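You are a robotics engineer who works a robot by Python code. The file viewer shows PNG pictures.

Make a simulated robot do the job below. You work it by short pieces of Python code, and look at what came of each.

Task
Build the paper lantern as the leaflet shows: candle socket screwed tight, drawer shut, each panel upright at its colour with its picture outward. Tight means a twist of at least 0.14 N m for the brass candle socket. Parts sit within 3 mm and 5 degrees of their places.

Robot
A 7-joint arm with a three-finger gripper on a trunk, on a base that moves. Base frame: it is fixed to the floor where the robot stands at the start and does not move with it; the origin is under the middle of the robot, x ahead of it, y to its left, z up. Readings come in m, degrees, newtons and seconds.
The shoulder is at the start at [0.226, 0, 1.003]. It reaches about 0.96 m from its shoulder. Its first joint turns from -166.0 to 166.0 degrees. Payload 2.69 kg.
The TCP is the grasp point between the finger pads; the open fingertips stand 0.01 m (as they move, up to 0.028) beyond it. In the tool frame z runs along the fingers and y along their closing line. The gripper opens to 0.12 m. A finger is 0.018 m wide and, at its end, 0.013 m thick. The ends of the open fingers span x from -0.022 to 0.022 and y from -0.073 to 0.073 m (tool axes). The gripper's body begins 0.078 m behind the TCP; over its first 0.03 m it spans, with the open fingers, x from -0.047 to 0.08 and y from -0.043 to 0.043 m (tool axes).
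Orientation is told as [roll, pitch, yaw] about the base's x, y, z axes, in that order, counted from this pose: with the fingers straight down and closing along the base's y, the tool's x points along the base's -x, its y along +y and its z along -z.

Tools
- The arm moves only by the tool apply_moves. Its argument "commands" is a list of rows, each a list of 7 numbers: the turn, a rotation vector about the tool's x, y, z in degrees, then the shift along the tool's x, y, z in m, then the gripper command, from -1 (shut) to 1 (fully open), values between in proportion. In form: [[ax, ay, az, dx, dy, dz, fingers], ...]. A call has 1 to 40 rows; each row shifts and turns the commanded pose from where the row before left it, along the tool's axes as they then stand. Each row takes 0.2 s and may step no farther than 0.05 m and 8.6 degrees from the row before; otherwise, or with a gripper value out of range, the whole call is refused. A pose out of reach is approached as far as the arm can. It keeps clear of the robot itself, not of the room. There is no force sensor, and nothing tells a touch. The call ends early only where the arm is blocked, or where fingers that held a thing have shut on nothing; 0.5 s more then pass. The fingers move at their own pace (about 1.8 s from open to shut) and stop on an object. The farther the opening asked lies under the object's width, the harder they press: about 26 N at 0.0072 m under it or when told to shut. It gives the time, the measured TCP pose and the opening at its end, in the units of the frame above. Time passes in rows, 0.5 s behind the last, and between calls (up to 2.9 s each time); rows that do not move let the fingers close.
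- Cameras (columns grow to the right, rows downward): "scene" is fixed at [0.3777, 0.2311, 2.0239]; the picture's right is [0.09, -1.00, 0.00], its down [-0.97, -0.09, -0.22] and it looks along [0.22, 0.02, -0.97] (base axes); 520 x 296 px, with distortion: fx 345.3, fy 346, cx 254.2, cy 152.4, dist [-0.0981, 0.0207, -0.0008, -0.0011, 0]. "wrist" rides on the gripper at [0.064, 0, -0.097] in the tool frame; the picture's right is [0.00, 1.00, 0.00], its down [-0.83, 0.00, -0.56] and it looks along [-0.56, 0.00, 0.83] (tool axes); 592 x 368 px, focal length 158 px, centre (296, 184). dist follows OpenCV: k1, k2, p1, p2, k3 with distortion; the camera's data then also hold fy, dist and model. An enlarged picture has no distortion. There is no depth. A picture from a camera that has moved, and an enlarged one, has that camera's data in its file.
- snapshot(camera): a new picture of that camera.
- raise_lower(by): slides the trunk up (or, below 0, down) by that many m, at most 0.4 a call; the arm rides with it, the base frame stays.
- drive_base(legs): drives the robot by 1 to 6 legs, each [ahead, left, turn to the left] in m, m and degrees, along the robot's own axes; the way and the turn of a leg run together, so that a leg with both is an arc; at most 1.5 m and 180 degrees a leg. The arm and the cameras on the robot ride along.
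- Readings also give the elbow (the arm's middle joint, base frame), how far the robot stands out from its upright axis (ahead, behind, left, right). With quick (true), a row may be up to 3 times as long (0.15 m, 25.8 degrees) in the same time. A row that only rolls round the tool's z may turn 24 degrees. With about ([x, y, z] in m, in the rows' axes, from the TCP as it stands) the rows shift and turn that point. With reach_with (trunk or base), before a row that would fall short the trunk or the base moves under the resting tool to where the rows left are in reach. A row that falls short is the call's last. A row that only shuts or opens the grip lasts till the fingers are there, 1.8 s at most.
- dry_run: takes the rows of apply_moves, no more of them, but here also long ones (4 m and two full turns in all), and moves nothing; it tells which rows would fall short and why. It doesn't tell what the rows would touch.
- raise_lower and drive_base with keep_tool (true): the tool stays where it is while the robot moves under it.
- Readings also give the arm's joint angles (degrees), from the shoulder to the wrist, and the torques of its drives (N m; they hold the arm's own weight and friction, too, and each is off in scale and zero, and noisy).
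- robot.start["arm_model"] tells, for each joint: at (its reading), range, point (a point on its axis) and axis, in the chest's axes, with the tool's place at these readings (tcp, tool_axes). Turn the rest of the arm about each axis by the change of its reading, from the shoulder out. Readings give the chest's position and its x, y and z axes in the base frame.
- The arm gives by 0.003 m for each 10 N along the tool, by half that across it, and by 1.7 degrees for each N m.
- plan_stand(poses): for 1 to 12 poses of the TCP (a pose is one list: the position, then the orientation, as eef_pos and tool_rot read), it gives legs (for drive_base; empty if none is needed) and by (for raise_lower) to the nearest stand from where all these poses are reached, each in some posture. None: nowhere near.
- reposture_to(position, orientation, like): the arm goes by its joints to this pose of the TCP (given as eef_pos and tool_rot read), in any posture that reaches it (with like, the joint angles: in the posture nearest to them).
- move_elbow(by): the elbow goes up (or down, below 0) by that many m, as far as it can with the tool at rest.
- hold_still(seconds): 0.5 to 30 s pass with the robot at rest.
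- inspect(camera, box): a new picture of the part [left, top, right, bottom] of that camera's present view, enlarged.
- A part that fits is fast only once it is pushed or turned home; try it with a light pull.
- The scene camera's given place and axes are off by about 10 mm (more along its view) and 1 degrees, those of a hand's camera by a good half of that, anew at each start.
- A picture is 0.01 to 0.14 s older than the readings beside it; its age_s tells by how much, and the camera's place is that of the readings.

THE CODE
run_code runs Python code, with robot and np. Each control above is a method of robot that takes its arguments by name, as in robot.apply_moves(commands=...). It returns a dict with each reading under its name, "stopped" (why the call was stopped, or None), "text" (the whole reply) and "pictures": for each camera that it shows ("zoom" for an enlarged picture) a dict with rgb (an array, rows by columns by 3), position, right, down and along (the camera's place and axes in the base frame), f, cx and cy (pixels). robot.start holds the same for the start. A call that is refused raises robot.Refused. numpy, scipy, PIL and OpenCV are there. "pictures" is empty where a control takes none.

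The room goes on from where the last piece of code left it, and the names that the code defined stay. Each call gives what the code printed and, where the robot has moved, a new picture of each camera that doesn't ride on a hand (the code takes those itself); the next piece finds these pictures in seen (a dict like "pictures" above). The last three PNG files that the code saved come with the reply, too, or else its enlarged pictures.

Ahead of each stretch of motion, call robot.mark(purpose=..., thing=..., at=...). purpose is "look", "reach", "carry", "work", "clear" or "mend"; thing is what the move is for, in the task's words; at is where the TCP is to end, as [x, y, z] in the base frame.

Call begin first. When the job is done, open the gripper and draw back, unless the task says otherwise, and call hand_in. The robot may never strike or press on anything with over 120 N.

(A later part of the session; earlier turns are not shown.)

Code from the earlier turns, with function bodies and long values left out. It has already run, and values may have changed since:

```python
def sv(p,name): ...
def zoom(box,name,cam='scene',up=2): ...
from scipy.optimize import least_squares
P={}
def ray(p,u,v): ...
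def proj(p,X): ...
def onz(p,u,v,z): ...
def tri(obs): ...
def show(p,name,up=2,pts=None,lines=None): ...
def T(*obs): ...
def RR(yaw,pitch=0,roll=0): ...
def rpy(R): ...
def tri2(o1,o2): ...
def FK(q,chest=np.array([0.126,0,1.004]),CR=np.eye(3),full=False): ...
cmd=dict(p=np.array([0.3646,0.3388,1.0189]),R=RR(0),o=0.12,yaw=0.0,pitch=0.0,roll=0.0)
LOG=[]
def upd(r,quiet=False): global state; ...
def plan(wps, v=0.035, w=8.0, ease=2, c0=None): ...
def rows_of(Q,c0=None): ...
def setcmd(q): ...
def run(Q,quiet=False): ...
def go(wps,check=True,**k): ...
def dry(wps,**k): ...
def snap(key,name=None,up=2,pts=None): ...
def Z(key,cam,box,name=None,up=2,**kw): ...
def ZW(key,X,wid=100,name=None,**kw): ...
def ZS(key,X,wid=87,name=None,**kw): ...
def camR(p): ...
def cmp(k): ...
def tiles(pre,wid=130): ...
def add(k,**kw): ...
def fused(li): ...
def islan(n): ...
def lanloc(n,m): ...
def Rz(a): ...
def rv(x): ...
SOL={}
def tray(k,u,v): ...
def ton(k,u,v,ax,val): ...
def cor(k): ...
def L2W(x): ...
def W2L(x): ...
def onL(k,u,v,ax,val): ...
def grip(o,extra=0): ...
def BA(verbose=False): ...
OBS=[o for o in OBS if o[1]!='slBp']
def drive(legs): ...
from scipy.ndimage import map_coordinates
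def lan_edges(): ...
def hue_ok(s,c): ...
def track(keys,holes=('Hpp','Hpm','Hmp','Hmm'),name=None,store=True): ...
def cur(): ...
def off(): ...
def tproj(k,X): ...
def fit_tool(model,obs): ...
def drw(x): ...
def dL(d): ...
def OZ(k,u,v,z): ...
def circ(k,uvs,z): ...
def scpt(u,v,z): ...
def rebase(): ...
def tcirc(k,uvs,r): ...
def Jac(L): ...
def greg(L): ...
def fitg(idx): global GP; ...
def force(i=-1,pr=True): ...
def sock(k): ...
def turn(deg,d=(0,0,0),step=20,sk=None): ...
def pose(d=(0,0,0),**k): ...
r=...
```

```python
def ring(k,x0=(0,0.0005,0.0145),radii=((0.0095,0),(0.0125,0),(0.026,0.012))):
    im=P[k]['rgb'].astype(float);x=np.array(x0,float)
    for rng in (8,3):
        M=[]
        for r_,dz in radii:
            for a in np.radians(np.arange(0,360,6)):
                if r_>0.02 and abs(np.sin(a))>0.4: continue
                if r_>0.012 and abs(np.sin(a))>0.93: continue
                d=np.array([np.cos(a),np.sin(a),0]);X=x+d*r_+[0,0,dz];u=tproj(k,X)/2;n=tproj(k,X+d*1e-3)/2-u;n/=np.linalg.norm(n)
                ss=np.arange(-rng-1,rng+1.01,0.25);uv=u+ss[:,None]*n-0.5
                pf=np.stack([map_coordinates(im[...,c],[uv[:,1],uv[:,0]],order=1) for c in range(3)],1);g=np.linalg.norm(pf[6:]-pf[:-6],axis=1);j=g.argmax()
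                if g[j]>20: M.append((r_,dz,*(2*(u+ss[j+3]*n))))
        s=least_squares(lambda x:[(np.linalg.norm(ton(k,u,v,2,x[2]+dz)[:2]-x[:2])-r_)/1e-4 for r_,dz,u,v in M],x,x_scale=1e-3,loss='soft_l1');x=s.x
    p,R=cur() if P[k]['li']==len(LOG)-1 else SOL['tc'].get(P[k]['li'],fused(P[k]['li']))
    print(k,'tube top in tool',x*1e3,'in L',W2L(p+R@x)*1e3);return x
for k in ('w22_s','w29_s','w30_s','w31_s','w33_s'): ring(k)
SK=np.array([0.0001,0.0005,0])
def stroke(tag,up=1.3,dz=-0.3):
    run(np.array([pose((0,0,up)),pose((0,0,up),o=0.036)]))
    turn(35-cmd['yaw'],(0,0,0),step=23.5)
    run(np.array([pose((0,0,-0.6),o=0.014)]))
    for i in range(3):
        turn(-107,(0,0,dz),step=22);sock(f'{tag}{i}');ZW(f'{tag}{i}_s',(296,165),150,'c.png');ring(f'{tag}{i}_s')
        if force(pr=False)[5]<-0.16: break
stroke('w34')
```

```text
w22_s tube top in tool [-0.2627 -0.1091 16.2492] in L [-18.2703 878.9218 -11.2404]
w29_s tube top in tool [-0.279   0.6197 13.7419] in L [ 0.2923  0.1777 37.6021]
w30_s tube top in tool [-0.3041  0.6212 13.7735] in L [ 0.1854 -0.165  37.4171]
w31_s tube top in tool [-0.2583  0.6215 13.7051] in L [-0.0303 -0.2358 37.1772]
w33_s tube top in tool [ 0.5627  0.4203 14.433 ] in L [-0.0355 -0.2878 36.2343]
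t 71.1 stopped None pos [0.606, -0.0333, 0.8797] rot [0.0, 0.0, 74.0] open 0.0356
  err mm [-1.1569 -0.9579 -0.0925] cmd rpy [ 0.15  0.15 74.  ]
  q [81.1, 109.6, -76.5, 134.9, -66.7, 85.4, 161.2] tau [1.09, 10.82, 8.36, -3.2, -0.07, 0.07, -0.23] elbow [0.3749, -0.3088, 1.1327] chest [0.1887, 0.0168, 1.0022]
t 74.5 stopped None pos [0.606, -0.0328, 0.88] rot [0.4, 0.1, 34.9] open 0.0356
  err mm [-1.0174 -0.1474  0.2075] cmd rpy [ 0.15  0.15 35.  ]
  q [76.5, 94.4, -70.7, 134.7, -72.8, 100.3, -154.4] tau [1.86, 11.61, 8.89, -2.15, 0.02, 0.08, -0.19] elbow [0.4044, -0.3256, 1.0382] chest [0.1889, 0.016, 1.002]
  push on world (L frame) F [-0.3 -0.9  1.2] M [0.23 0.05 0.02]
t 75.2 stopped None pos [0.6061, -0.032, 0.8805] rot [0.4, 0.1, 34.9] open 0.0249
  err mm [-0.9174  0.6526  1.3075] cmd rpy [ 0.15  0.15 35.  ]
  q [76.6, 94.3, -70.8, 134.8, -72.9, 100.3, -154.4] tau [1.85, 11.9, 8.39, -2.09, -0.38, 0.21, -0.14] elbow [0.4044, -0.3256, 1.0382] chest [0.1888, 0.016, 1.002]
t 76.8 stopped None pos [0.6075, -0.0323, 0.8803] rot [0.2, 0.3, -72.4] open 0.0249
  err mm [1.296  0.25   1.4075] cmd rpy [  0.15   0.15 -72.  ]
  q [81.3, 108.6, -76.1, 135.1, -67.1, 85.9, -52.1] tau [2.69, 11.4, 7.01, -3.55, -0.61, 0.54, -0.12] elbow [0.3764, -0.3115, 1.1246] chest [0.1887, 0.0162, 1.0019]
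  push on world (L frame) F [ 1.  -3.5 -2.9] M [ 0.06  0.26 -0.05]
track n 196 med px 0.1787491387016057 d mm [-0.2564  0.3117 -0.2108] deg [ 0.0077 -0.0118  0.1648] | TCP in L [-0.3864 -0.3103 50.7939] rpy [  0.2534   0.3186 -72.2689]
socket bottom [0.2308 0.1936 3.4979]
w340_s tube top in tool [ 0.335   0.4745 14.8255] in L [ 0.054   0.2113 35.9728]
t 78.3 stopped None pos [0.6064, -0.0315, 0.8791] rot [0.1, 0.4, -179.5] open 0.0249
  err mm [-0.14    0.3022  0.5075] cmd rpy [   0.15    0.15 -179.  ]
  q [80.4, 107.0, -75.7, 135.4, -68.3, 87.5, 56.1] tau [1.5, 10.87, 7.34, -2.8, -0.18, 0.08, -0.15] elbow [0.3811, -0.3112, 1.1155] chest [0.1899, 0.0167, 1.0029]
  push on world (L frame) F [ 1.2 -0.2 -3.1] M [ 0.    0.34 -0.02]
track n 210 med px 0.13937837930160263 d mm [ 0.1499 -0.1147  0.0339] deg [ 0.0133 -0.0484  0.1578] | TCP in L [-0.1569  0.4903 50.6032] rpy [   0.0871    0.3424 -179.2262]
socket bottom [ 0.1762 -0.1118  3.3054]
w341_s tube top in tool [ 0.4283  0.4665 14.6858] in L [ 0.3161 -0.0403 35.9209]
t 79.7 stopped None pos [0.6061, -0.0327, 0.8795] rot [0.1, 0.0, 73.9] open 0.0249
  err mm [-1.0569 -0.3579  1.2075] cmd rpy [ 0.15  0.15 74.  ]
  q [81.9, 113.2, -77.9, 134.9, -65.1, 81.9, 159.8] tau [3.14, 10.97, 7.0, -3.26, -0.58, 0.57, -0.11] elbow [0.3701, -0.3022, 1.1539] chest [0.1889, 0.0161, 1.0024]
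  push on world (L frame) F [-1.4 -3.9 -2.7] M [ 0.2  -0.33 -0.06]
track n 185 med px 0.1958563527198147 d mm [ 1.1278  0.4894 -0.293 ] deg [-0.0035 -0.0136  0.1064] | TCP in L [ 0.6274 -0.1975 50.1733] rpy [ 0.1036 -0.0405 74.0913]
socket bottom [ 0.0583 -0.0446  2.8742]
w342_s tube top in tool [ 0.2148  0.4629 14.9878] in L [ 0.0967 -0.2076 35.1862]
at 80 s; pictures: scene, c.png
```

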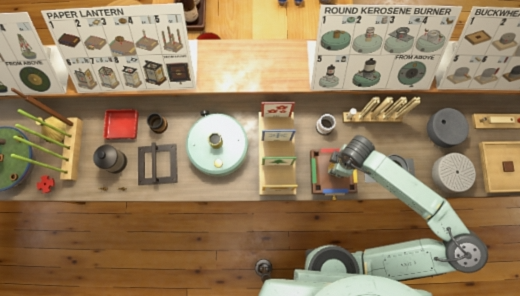

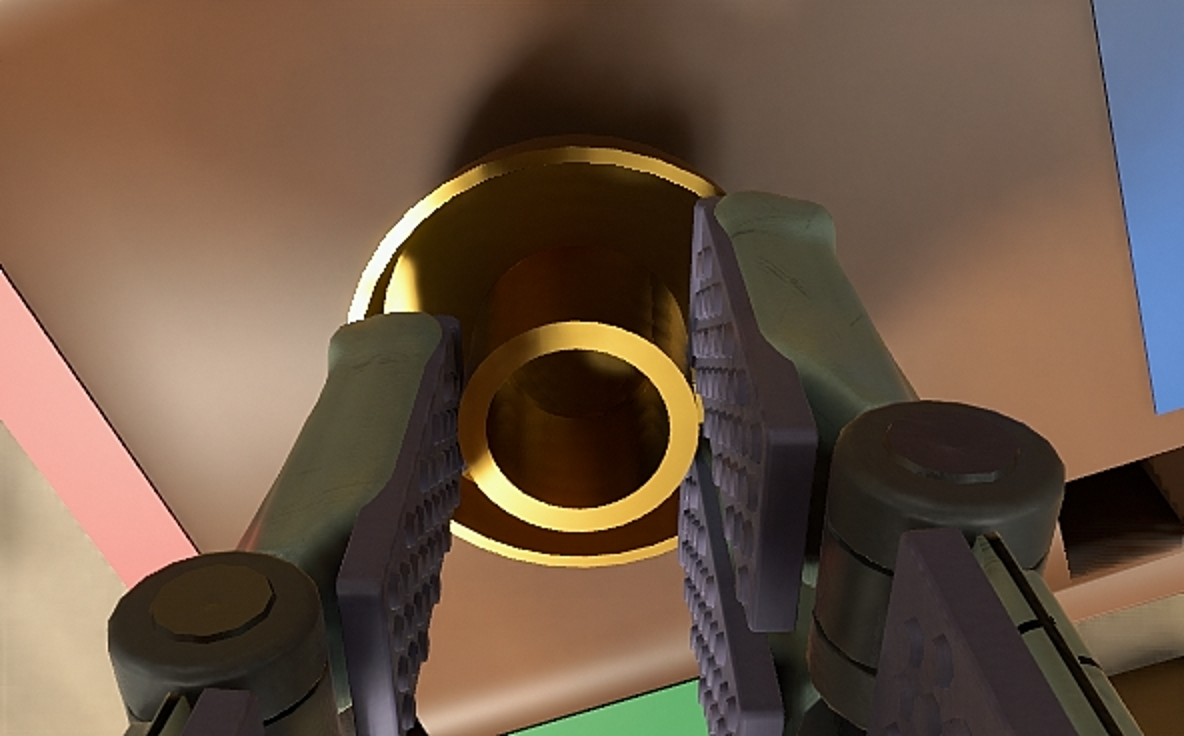

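```python
stroke('w35',up=0.3)
```

```text
t 80.4 stopped None pos [0.6066, -0.0328, 0.8786] rot [0.1, 0.0, 73.9] open 0.0361
  err mm [-0.5569 -0.4579  0.0075] cmd rpy [ 0.15  0.15 74.  ]
  q [82.1, 113.2, -77.9, 134.9, -65.1, 81.9, 159.7] tau [1.18, 10.8, 7.97, -3.42, -0.04, -0.03, -0.15] elbow [0.3673, -0.306, 1.1508] chest [0.1889, 0.0158, 1.0024]
t 83.7 stopped None pos [0.6075, -0.0329, 0.8791] rot [0.3, 0.2, 34.9] open 0.0361
  err mm [ 0.4826 -0.2474  0.5075] cmd rpy [ 0.15  0.15 35.  ]
  q [76.4, 94.1, -71.0, 134.6, -73.2, 100.4, -154.5] tau [1.31, 12.21, 8.21, -1.5, -0.17, 0.03, -0.15] elbow [0.4062, -0.3227, 1.0377] chest [0.1889, 0.0159, 1.0021]
  push on world (L frame) F [ 0.2  0.9 -1.1] M [-0.29 -0.02 -0.02]
t 84.4 stopped None pos [0.6073, -0.032, 0.8797] rot [0.5, 0.2, 35.0] open 0.0247
  err mm [0.2826 0.6526 1.7075] cmd rpy [ 0.15  0.15 35.  ]
  q [76.4, 94.1, -71.1, 134.7, -73.1, 100.4, -154.3] tau [2.16, 12.34, 8.05, -2.35, -0.75, 0.39, -0.15] elbow [0.4031, -0.3223, 1.0417] chest [0.1888, 0.016, 1.0022]
t 85.9 stopped None pos [0.6056, -0.0326, 0.8785] rot [0.0, 0.3, -72.1] open 0.0247
  err mm [-0.604  -0.05    0.8075] cmd rpy [  0.15   0.15 -72.  ]
  q [81.3, 109.4, -76.7, 135.2, -67.0, 85.0, -52.7] tau [1.04, 10.34, 7.65, -4.02, -0.75, -0.4, -0.09] elbow [0.3748, -0.3105, 1.1289] chest [0.1887, 0.0159, 1.0025]
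  push on world (L frame) F [ 5.   0.1 -3.7] M [-0.13  0.47 -0.08]
track n 196 med px 0.1760865281189473 d mm [ 1.087   0.1688 -0.3562] deg [-0.0099 -0.0283  0.0464] | TCP in L [-0.3492 -0.7877 49.1686] rpy [  0.1148   0.2115 -71.9867]
socket bottom [ 0.1727 -0.3918  1.8704]
w350_s tube top in tool [ 0.8097  0.6373 14.0662] in L [ 0.1157  0.1967 35.1068]
t 87.3 stopped None pos [0.606, -0.0318, 0.8775] rot [0.0, 0.2, -178.9] open 0.0247
  err mm [-0.54    0.0022  0.1075] cmd rpy [   0.15    0.15 -179.  ]
  q [80.8, 108.3, -76.5, 135.4, -67.7, 86.0, 55.1] tau [1.72, 11.1, 7.37, -3.98, -0.85, -0.07, -0.12] elbow [0.3819, -0.3097, 1.1225] chest [0.1888, 0.0169, 1.0025]
  push on world (L frame) F [ 4.2 -1.5 -3.5] M [-0.    0.42 -0.05]
track n 212 med px 0.13059141958330403 d mm [ 0.4148 -0.1246  0.1825] deg [ 0.0118 -0.0555  0.0699] | TCP in L [-0.5232  0.6263 48.9557] rpy [  -0.0368    0.156  -178.8826]
socket bottom [-0.3319  0.1402  1.6558]
w351_s tube top in tool [ 0.7732  0.629  14.1009] in L [ 0.2373 -0.0554 34.8565]
t 88.8 stopped None pos [0.6056, -0.0324, 0.878] rot [0.2, -0.3, 74.2] open 0.0247
  err mm [-1.5569 -0.0579  0.9075] cmd rpy [ 0.15  0.15 74.  ]
  q [81.3, 110.5, -77.5, 135.0, -66.6, 84.0, 160.8] tau [2.3, 10.6, 7.39, -3.4, -0.66, 0.36, 0.05] elbow [0.3723, -0.3081, 1.1356] chest [0.189, 0.0168, 1.002]
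  push on world (L frame) F [ 0.8 -2.1 -3.1] M [-0.1  -0.04 -0.22]
track n 189 med px 0.16980219044403616 d mm [ 0.6022 -0.2712 -0.3141] deg [-0.01   -0.0183  0.0602] | TCP in L [ 0.5105 -0.8018 47.8699] rpy [ 0.1781 -0.1862 74.1819]
socket bottom [-0.0722 -0.5154  0.5716]
w352_s tube top in tool [-0.246  0.601 13.497] in L [ 0.0179 -0.2971 34.3757]
at 89 s; pictures: scene, c.png
```

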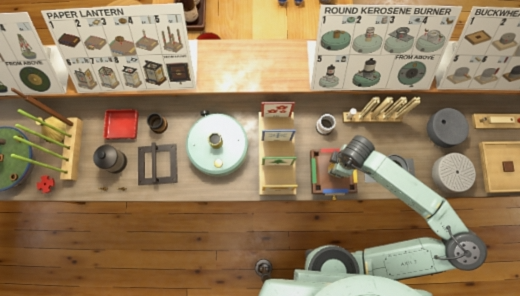

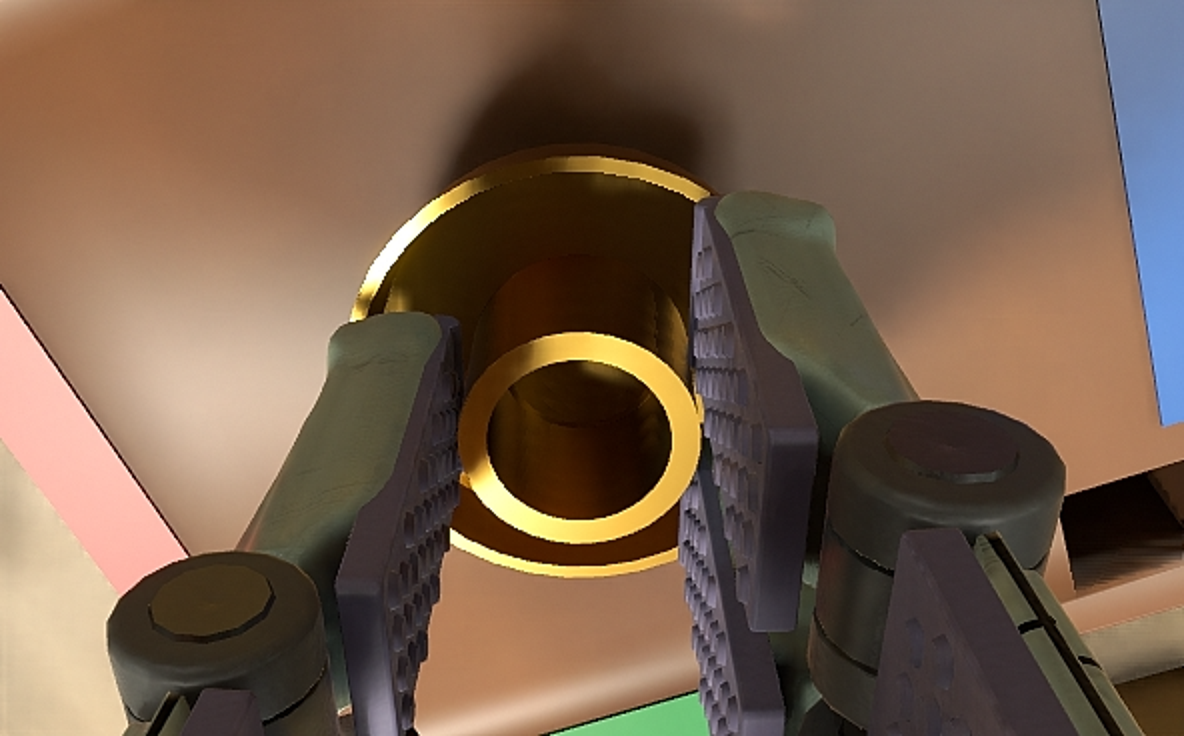

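```python
r=turn(-7,(0,0,0),step=3.5)
ts=[r['joint torques'][6]]
for i in range(3):
    r=robot.hold_still(seconds=0.5);upd(r,True);ts.append(r['joint torques'][6])
print(ts)
for i,L in enumerate(LOG[-36:]): print(round(float(L['cmd']['yaw'])),round(float(L['cmd']['o']),3),L['joint torques'][6],end=' | ')
sock('w36');ZW('w36_s',(296,165),150,'c.png');ring('w36_s')
```

```text
t 89.6 stopped None pos [0.6052, -0.0325, 0.8779] rot [0.1, 0.1, 67.5] open 0.0247
  err mm [-1.948  -0.0963  0.8075] cmd rpy [ 0.15  0.15 67.  ]
  q [81.5, 111.9, -77.9, 135.1, -66.1, 82.9, 167.0] tau [1.52, 11.14, 7.92, -4.44, -0.53, 0.1, 0.1] elbow [0.3729, -0.3059, 1.1453] chest [0.1882, 0.0167, 1.0029]
  push on world (L frame) F [ 3.8 -0.4 -0.4] M [-0.24  0.57 -0.27]
[0.1, 0.05, 0.04, 0.03]
6 0.014 -0.19 | 6 0.014 -0.14 | 15 0.042 -0.12 | 15 0.042 -0.14 | 20 0.042 -0.12 | 20 0.014 -0.17 | 20 0.014 -0.2 | 20 0.014 -0.22 | 35 0.014 -0.13 | 35 0.014 -0.22 | -25 0.014 -0.22 | -145 0.014 -0.15 | -215 0.014 -0.09 | -287 0.014 -0.12 | -287 0.036 -0.22 | 35 0.036 -0.18 | 35 0.014 -0.17 | -72 0.014 -0.11 | -179 0.014 -0.17 | -286 0.014 -0.08 | -286 0.036 -0.23 | 35 0.036 -0.19 | 35 0.014 -0.14 | -72 0.014 -0.12 | -179 0.014 -0.15 | -286 0.014 -0.11 | -286 0.036 -0.15 | 35 0.036 -0.15 | 35 0.014 -0.15 | -72 0.014 -0.09 | -179 0.014 -0.12 | -286 0.014 0.05 | -293 0.014 0.1 | -293 0.014 0.05 | -293 0.014 0.04 | -293 0.014 0.03 | track n 191 med px 0.1453423996358203 d mm [ 1.1094 -0.04   -0.631 ] deg [ 0.0045 -0.0112  0.0329] | TCP in L [-0.0945 -0.7885 47.908 ] rpy [ 0.1766  0.151  67.4215]
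socket bottom [-0.7698 -0.6814  0.6102]
w36_s tube top in tool [-0.5036  0.2434 13.3122] in L [-0.1238 -0.2412 34.5953]
at 91 s; pictures: scene, c.png
```

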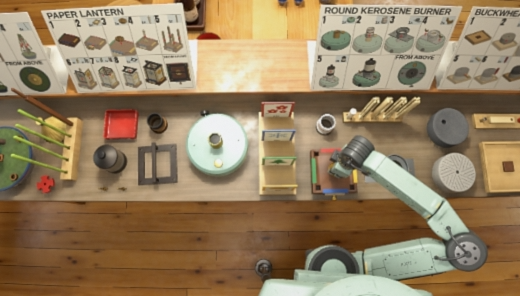

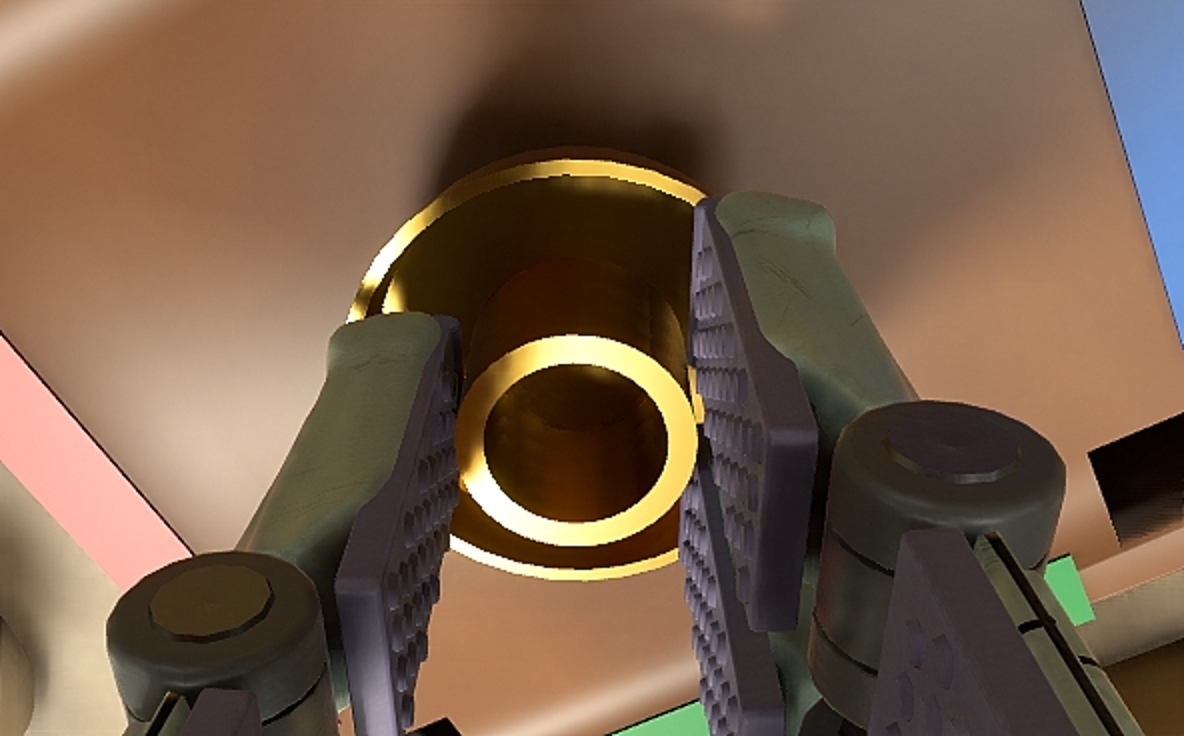

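```python
add('w24_posts',rFL=(1110,201),rBL=(1125,274),rbFL=(1144,168),rFR=(405,70),wick=(901,363),cand=(929,338),pin1=(247,687),pin2=(6,659))
add('w25_posts',pin1=(862,583),pin2=(598,552),pin3=(322,521),pin4=(33,487))
add('s0_posts',pin1=(477,135),pin2=(646,133),pin3=(812,131))
def TC(*obs): 
    X,e=tri([(cor(k),u/2,v/2) for k,u,v in obs]);return W2L(X)*1e3,np.round(np.array(e)*1e3,2)
OBS=[o for o in OBS if not(o[0]=='s0_posts' and o[1].startswith('pin'))]
print('pin1',TC(('w24_posts',247,687),('w25_posts',862,583),('w2',1049,668)))
print('pin2',TC(('w24_posts',6,659),('w25_posts',598,552)))
print('cand',TC(('w24_posts',929,338),('w1_drw',970,573),('w2_cand',882,360),('s0_posts',181,288)),'wick',TC(('w24_posts',901,363),('w1_drw',974,624),('w2_cand',970,378)))
print('cup',TC(('w24',372,404),('w25',554,440),('w1',674,480)))
robot.mark(purpose='clear',thing='brass candle socket',at=list(L2W([0,0,0.08])))
run(np.array([pose((0,0,0.8),o=0.038)]))
YL=np.degrees(SOL['m'][3])
Gc=L2W([0.2055,-0.0734,0.0194]);Rc=RR(YL-90,-22);Tc=Gc-Rc@[0,0,0.009]
robot.mark(purpose='reach',thing='candle',at=list(Tc))
r=go([dict(p=L2W([0.002,0,0.078]),yaw=-275),dict(p=L2W([0.15,-0.035,0.11]),yaw=-112,pitch=-15,roll=0),dict(p=Tc-Rc[:,2]*0.055,yaw=YL-90,pitch=-22,o=0.034)],v=0.03,w=8.4)
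snap('w37','a.png');ZW('w37_c',Gc,200,'b.png');print(W2L(cur()[0]),rpy(cur()[1]))
```

```text
pin1 (array([ 199.6189, -131.6632,  163.7445]), array([12.61, 13.71, 25.69]))
pin2 (array([ 206.6065, -166.0247,  162.1598]), array([0.13, 0.13]))
cand (array([205.6691, -73.4485,  36.7791]), array([0.84, 0.47, 1.51, 0.39])) wick (array([205.0242, -73.1024,  48.4705]), array([0.53, 0.32, 0.22]))
cup (array([172.3332,  18.3708,  18.7394]), array([1.1 , 0.1 , 1.01]))
t 91.6 stopped None pos [0.6057, -0.0326, 0.878] rot [0.3, 0.1, 66.9] open 0.0379
  err mm [-1.448  -0.1963  0.1075] cmd rpy [ 0.15  0.15 67.  ]
  q [81.4, 112.0, -78.0, 135.0, -66.0, 82.9, 167.6] tau [1.84, 10.75, 8.48, -2.87, -0.06, -0.01, -0.12] elbow [0.3724, -0.3049, 1.1429] chest [0.1883, 0.0166, 1.003]
t 97.6 stopped None pos [0.8179, -0.0595, 0.9053] rot [0.1, -22.1, -84.4] open 0.0351
  err mm [ 1.5378  1.3377 -2.3823] cmd rpy [  0.     -22.     -84.3878]
  q [48.7, 108.1, -88.3, 96.2, -88.5, 104.4, -49.9] tau [1.64, 17.36, 10.46, -2.2, -0.67, 0.38, -0.13] elbow [0.5409, -0.2161, 1.1155] chest [0.1883, 0.0166, 1.0024]
[ 0.2063 -0.0488  0.0767] [ -0.0148 -22.0921 -84.3707]
at 98 s; pictures: scene, a.png, b.png
```

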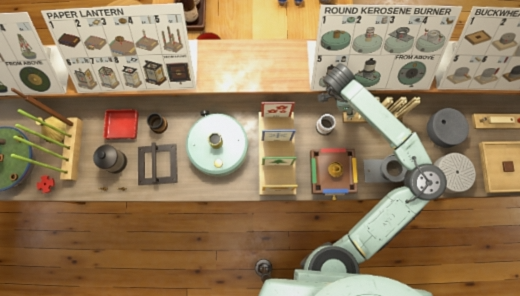

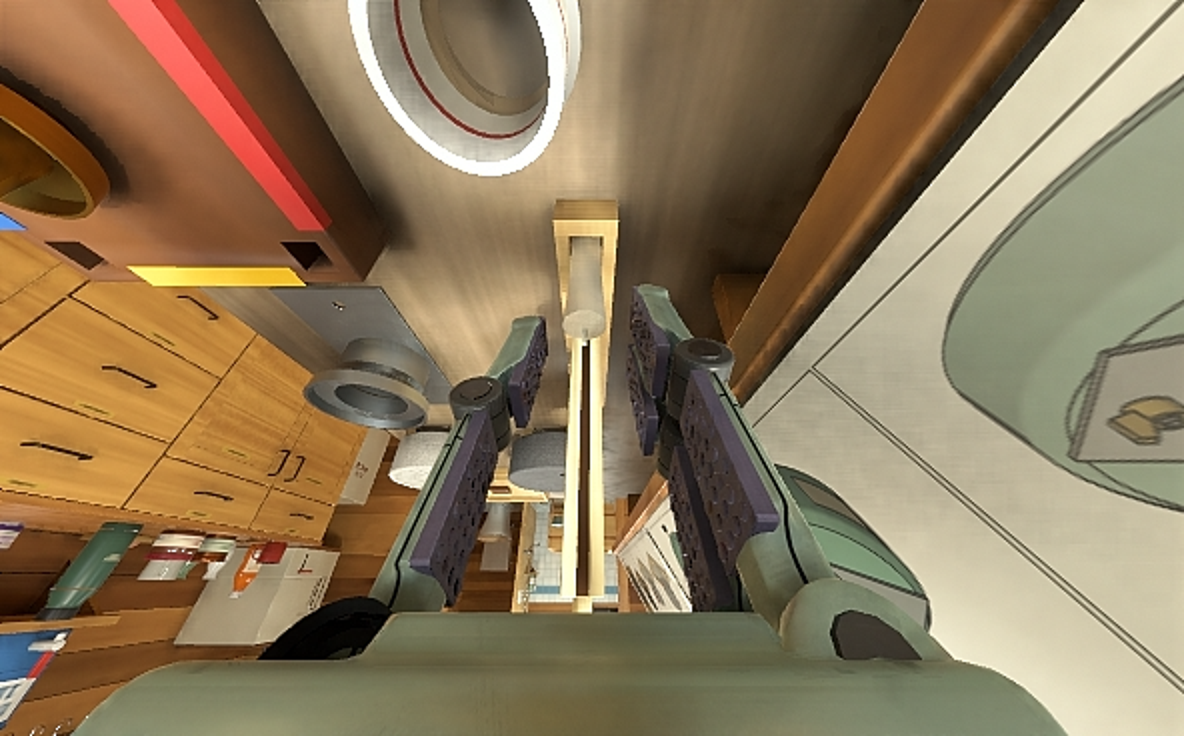

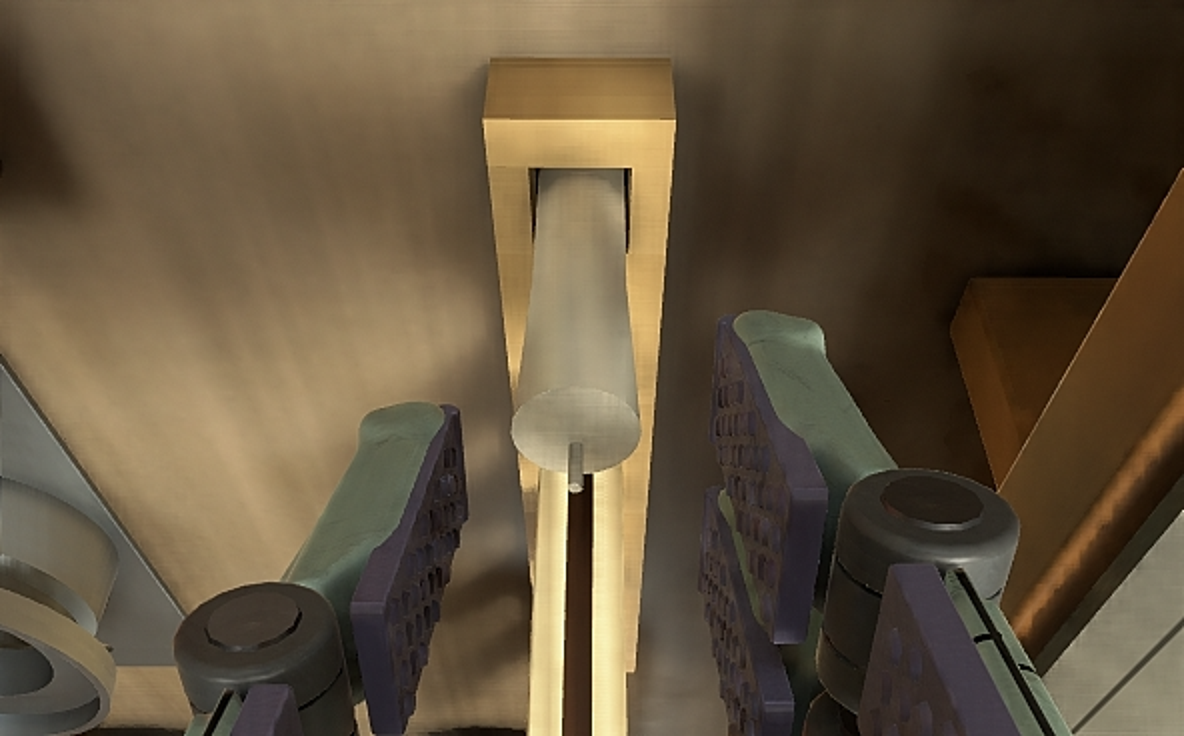

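```python
ZW('w37_b',(100,95),200,'c.png')
add('w37_c',rFL=(482,120),rBL=(677,119),rbFL=(490,58),wick=(575,488),cand=(576,431))
BA()
print('cand',W2L(SOL['pts']['cand'])*1e3,'dia top',(onL('w37_c',641,430,2,0.0367)-onL('w37_c',511,430,2,0.0367))*1e3,'low',onL('w37_c',534,240,1,-0.0734)*1e3,onL('w37_c',626,240,1,-0.0734)*1e3)
print('hole',onL('w37_c',529,168,2,-0.0232)*1e3,onL('w37_c',632,168,2,-0.0232)*1e3)
o=off()
r=go([dict(p=Tc+o)],v=0.022)
snap('w38');ZW('w38_c',Gc,200,'a.png');print(W2L(cur()[0]+cur()[1]@[0,0,0.009]),rpy(cur()[1]));force()
```

```text
rms px 0.3691785599323482 bad []
he mm [0.36   2.1449 0.0418] +- [0.3427 0.2575 0.2974] deg [-0.0136 -0.0966  0.1029] +- [0.037  0.0484 0.0466]
lantern [ 0.607  -0.0316  0.8286] +- [0.293  0.3035 0.4031] 5.594047655003724 [78.866  66.1184 44.1454  0.928  60.0297  8.9045  9.2451]
view 30 [ 0.0213 -0.0145  0.067 ] [-0.0038 -0.0056  0.0002]
view 60 [ 0.4637 -0.8128  0.4994] [-0.0163 -0.0139 -0.0032]
cand [205.1509 -73.191   36.3506] dia top [21.816   0.0675  0.    ] low [196.0231 -73.4    -14.6878] [214.3803 -73.4    -14.7575]
hole [195.2706 -63.1229 -23.2   ] [215.4091 -63.066  -23.2   ]
t 98.8 stopped None pos [0.8178, -0.0813, 0.8573] rot [0.0, -22.1, -84.5] open 0.0351
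  err mm [ 0.6614 -0.0708 -0.952 ] cmd rpy [  0.     -22.     -84.3878]
  q [51.0, 104.8, -92.1, 98.3, -92.4, 100.3, -49.8] tau [1.61, 17.36, 10.6, -1.34, -0.67, 0.36, -0.18] elbow [0.538, -0.2343, 1.0943] chest [0.1898, 0.0168, 1.0022]
[ 0.2048 -0.0734  0.0206] [  0.0511 -22.0959 -84.5115]
  push on world (L frame) F [-1.3  0.1  0.2] M [ 0.12 -0.3   0.15]
at 99 s; pictures: scene, c.png, a.png
```

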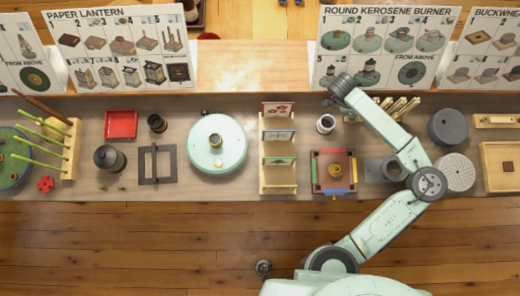

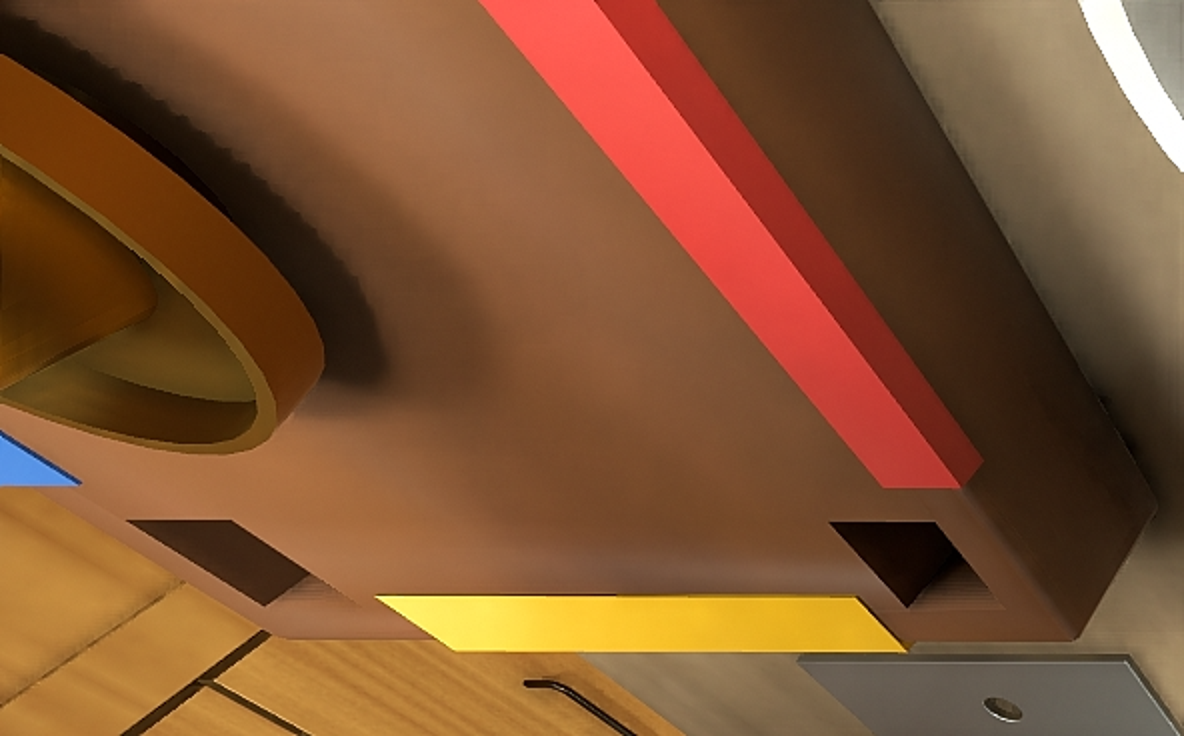

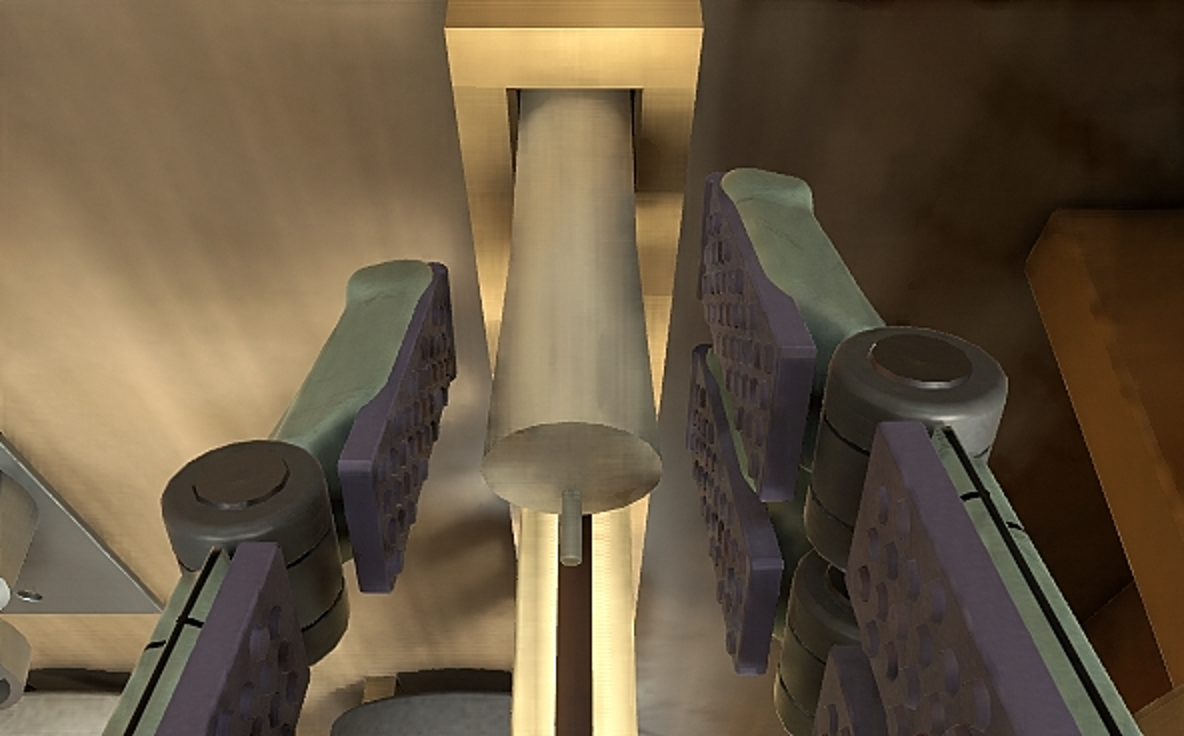

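```python
add('w37_b',Rim=(882,487),Rom=(960,488),Yim=(374,596),Yom=(454,651),Yip=(856,597),Yop=(906,653),Hpmmp=(829,521),Hpmpp=(935,522),Hpmmm=(906,608),Hmmmp=(126,520),Hmmpp=(232,520),Hmmmm=(264,606),Bim=(79,485),plH=(1003,709))
add('w38_c',rFL=(444,28),rBL=(704,27),wick=(570,561),cand=(572,468))
grip(0.012)
snap('w39');ZW('w39_c',(293,150),200,'a.png')
robot.mark(purpose='carry',thing='candle',at=list(L2W([0,0.003,0.085])))
o=off()
r=go([dict(p=cmd['p']+[0,0,0.035]),dict(p=L2W([0.185,-0.066,0.105])+o),dict(p=L2W([0.03,-0.006,0.135])+o),dict(p=L2W([0,0.0034,0.122])+o)],v=0.03)
snap('w40','b.png');ZW('w40_c',(293,150),200,'c.png');ZW('w40_b',(296,120),330);track(['w40_b'])
```

```text
t 100.0 stopped None pos [0.8178, -0.0813, 0.8574] rot [0.0, -22.1, -84.5] open 0.021
  err mm [ 0.6614 -0.0708 -0.852 ] cmd rpy [  0.     -22.     -84.3878]
  q [51.0, 104.8, -92.0, 98.3, -92.4, 100.3, -49.9] tau [1.52, 17.19, 10.25, -1.81, -0.6, 0.42, -0.16] elbow [0.538, -0.2343, 1.0943] chest [0.1898, 0.0168, 1.0023]
t 102.8 stopped None pos [0.6064, -0.03, 0.9505] rot [0.0, -22.1, -84.3] open 0.021
  err mm [ 0.3001 -1.7868 -0.4525] cmd rpy [  0.     -22.     -84.3878]
  q [67.2, 114.0, -68.5, 132.7, -68.2, 108.1, -27.3] tau [1.13, 10.42, 7.79, -4.26, -0.33, 0.63, -0.16] elbow [0.4454, -0.2673, 1.1623] chest [0.1887, 0.0166, 1.0021]
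track n 164 med px 0.13879204070146398 d mm [ 0.75   -0.4296 -0.3411] deg [-0.0252 -0.0077  0.0087] | TCP in L [  0.461    2.3082 122.0368] rpy [  0.0173 -22.1449 -84.3475]
at 103 s; pictures: scene, a.png, b.png, c.png
```

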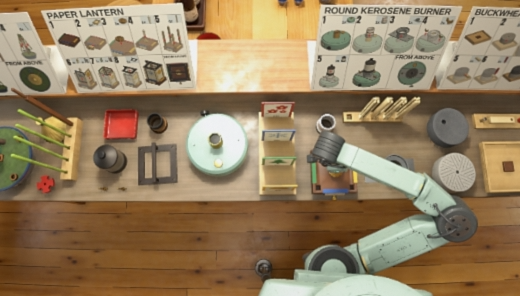

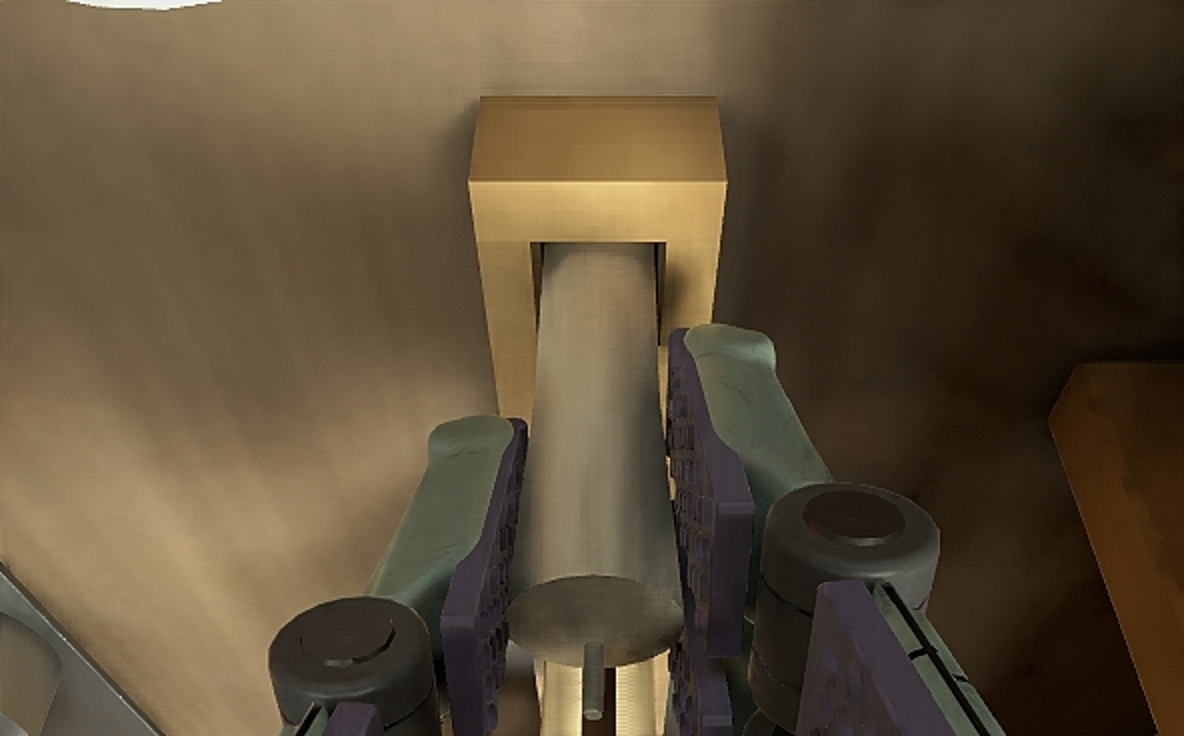

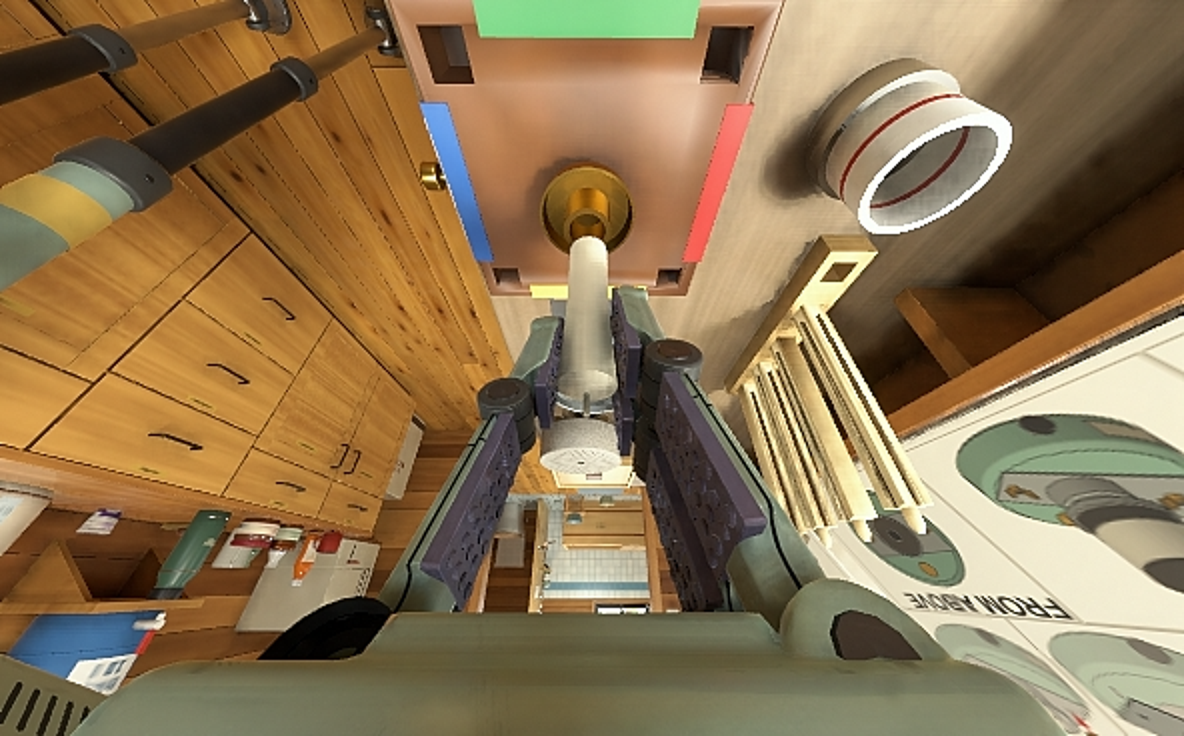

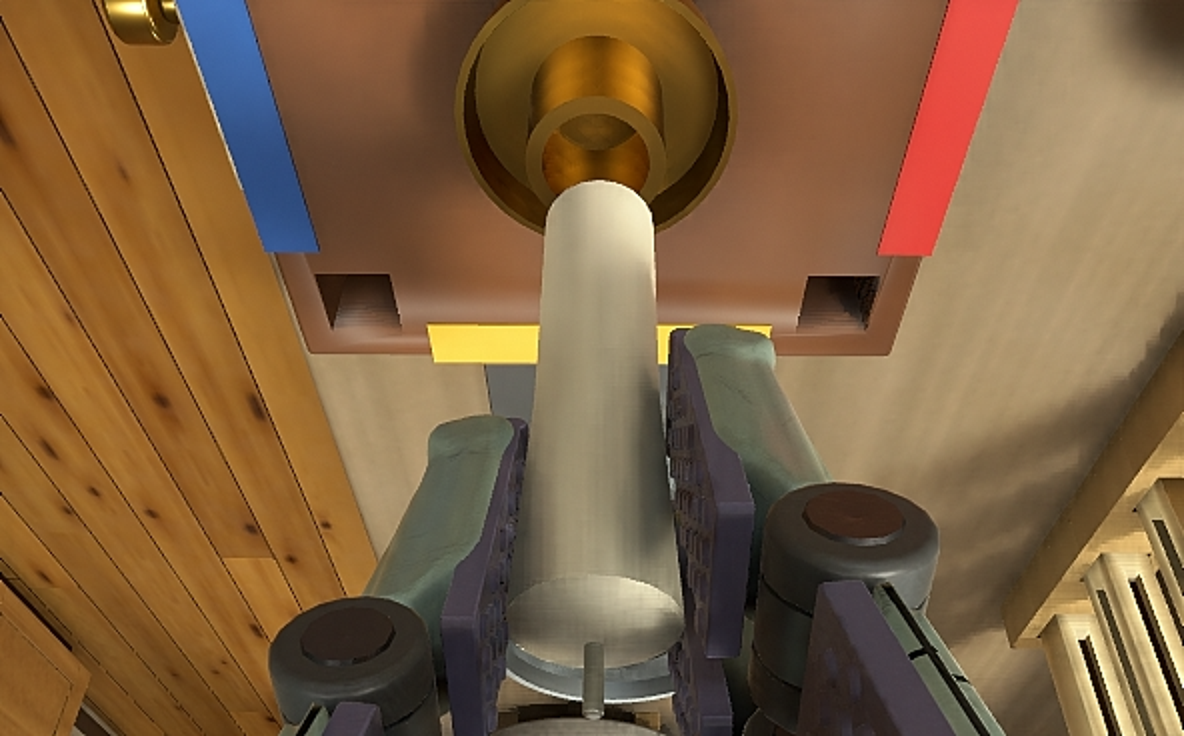

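```python
ZW('w40_posts',(420,210),190,'a.png')
p39,R39=fused(P['w39']['li']);ct=R39.T@(L2W(onL('w39_c',595,622,2,0.0365))-p39);print('top in tool',ct*1e3)
p,R=cur();top=W2L(p+R@ct);print('top L',top*1e3)
print(onL('w40_c',546,228,1,top[1])*1e3,onL('w40_c',654,228,1,top[1])*1e3,onL('w40_c',599,180,1,top[1]+0.009)*1e3)
print('tube',onL('w40_c',542,162,2,0.0345)*1e3,onL('w40_c',650,162,2,0.0345)*1e3,onL('w40_c',596,113,2,0.0345)*1e3,'floor',onL('w40_c',598,151,1,-0.0095)*1e3)
```

```text
top in tool [-3.7806  0.3258 -6.2364]
top L [  0.786    1.1577 129.2383]
[-8.0136  1.1577 53.4364] [ 9.8627  1.1577 53.3546] [ 0.8165 10.1577 53.7176]
tube [-9.4576  0.9828 34.5   ] [ 9.6525  1.0457 34.5   ] [ 0.1793 10.015  34.5   ] floor [ 0.2261 -9.5    14.2352]
at 103 s; pictures: a.png
```

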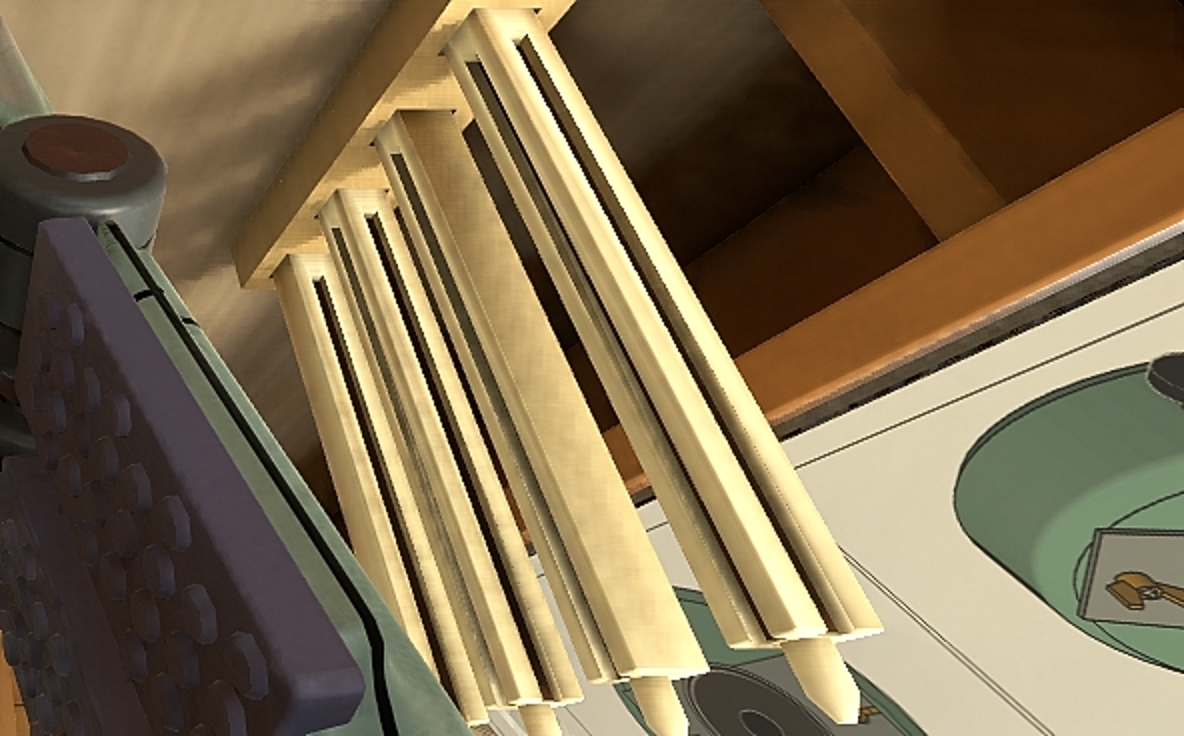

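```python
r=go([dict(p=cmd['p']+dL([-0.8,-0.3,-16]))],v=0.008,ease=1)
snap('w41');ZW('w41_c',(293,125),100,'c.png');ZW('w41_b',(296,120),330);track(['w41_b']);force()
p,R=cur();print('top L',W2L(p+R@ct)*1e3)
```

```text
t 103.9 stopped None pos [0.6058, -0.0291, 0.9346] rot [-0.1, -22.1, -84.3] open 0.021
  err mm [ 0.4671 -0.5103 -0.3525] cmd rpy [  0.     -22.     -84.3878]
  q [66.9, 113.1, -70.7, 134.2, -70.0, 106.8, -26.3] tau [1.92, 10.26, 8.02, -3.52, -0.5, 0.55, -0.12] elbow [0.4497, -0.273, 1.1523] chest [0.1887, 0.0166, 1.0021]
track n 186 med px 0.1543088242549453 d mm [ 0.1245 -0.5344  0.2185] deg [0.0003 0.0122 0.0018] | TCP in L [ -0.4733   2.1387 105.6565] rpy [ -0.0711 -22.1176 -84.2918]
  push on world (L frame) F [-0.7 -1.1 -0.6] M [ 0.33 -0.21  0.05]
top L [ -0.1375   0.9849 112.857 ]
at 104 s; pictures: scene, c.png
```

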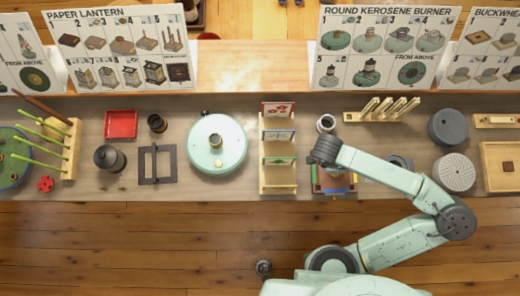

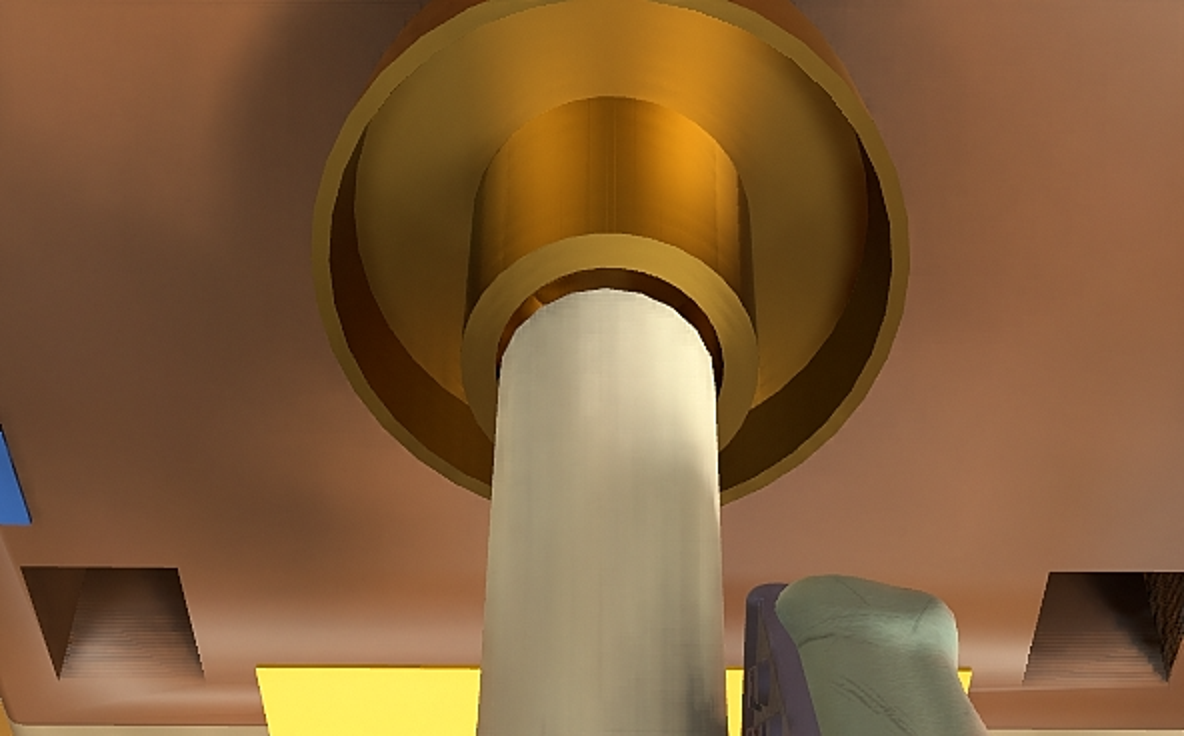

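```python
r=go([dict(p=cmd['p']+dL([0.1,0,-6]))],v=0.003,ease=0);f=force()
snap('w42');ZW('w42_c',(293,125),100,'c.png');ZW('w42_b',(296,120),330);track(['w42_b'])
p,R=cur();print('top L',W2L(p+R@ct)*1e3)
```

```text
t 104.8 stopped None pos [0.6057, -0.0286, 0.9286] rot [0.0, -22.0, -84.4] open 0.021
  err mm [ 0.2676 -0.02   -0.3525] cmd rpy [  0.     -22.     -84.3878]
  q [66.7, 112.8, -71.5, 134.6, -70.5, 106.3, -25.9] tau [1.63, 10.29, 7.92, -3.41, -0.46, 0.61, -0.15] elbow [0.4511, -0.2697, 1.1549] chest [0.1887, 0.0166, 1.0021]
  push on world (L frame) F [-0.3 -0.5 -0.7] M [ 0.14 -0.06  0.02]
track n 195 med px 0.13008179984652252 d mm [ 0.737  -0.6816  0.3554] deg [-0.0136  0.0096  0.0271] | TCP in L [ -0.4768   2.7939 100.0351] rpy [ -0.0835 -22.0461 -84.3257]
top L [ -0.1403   1.6309 107.2341]
at 105 s; pictures: scene, c.png
```

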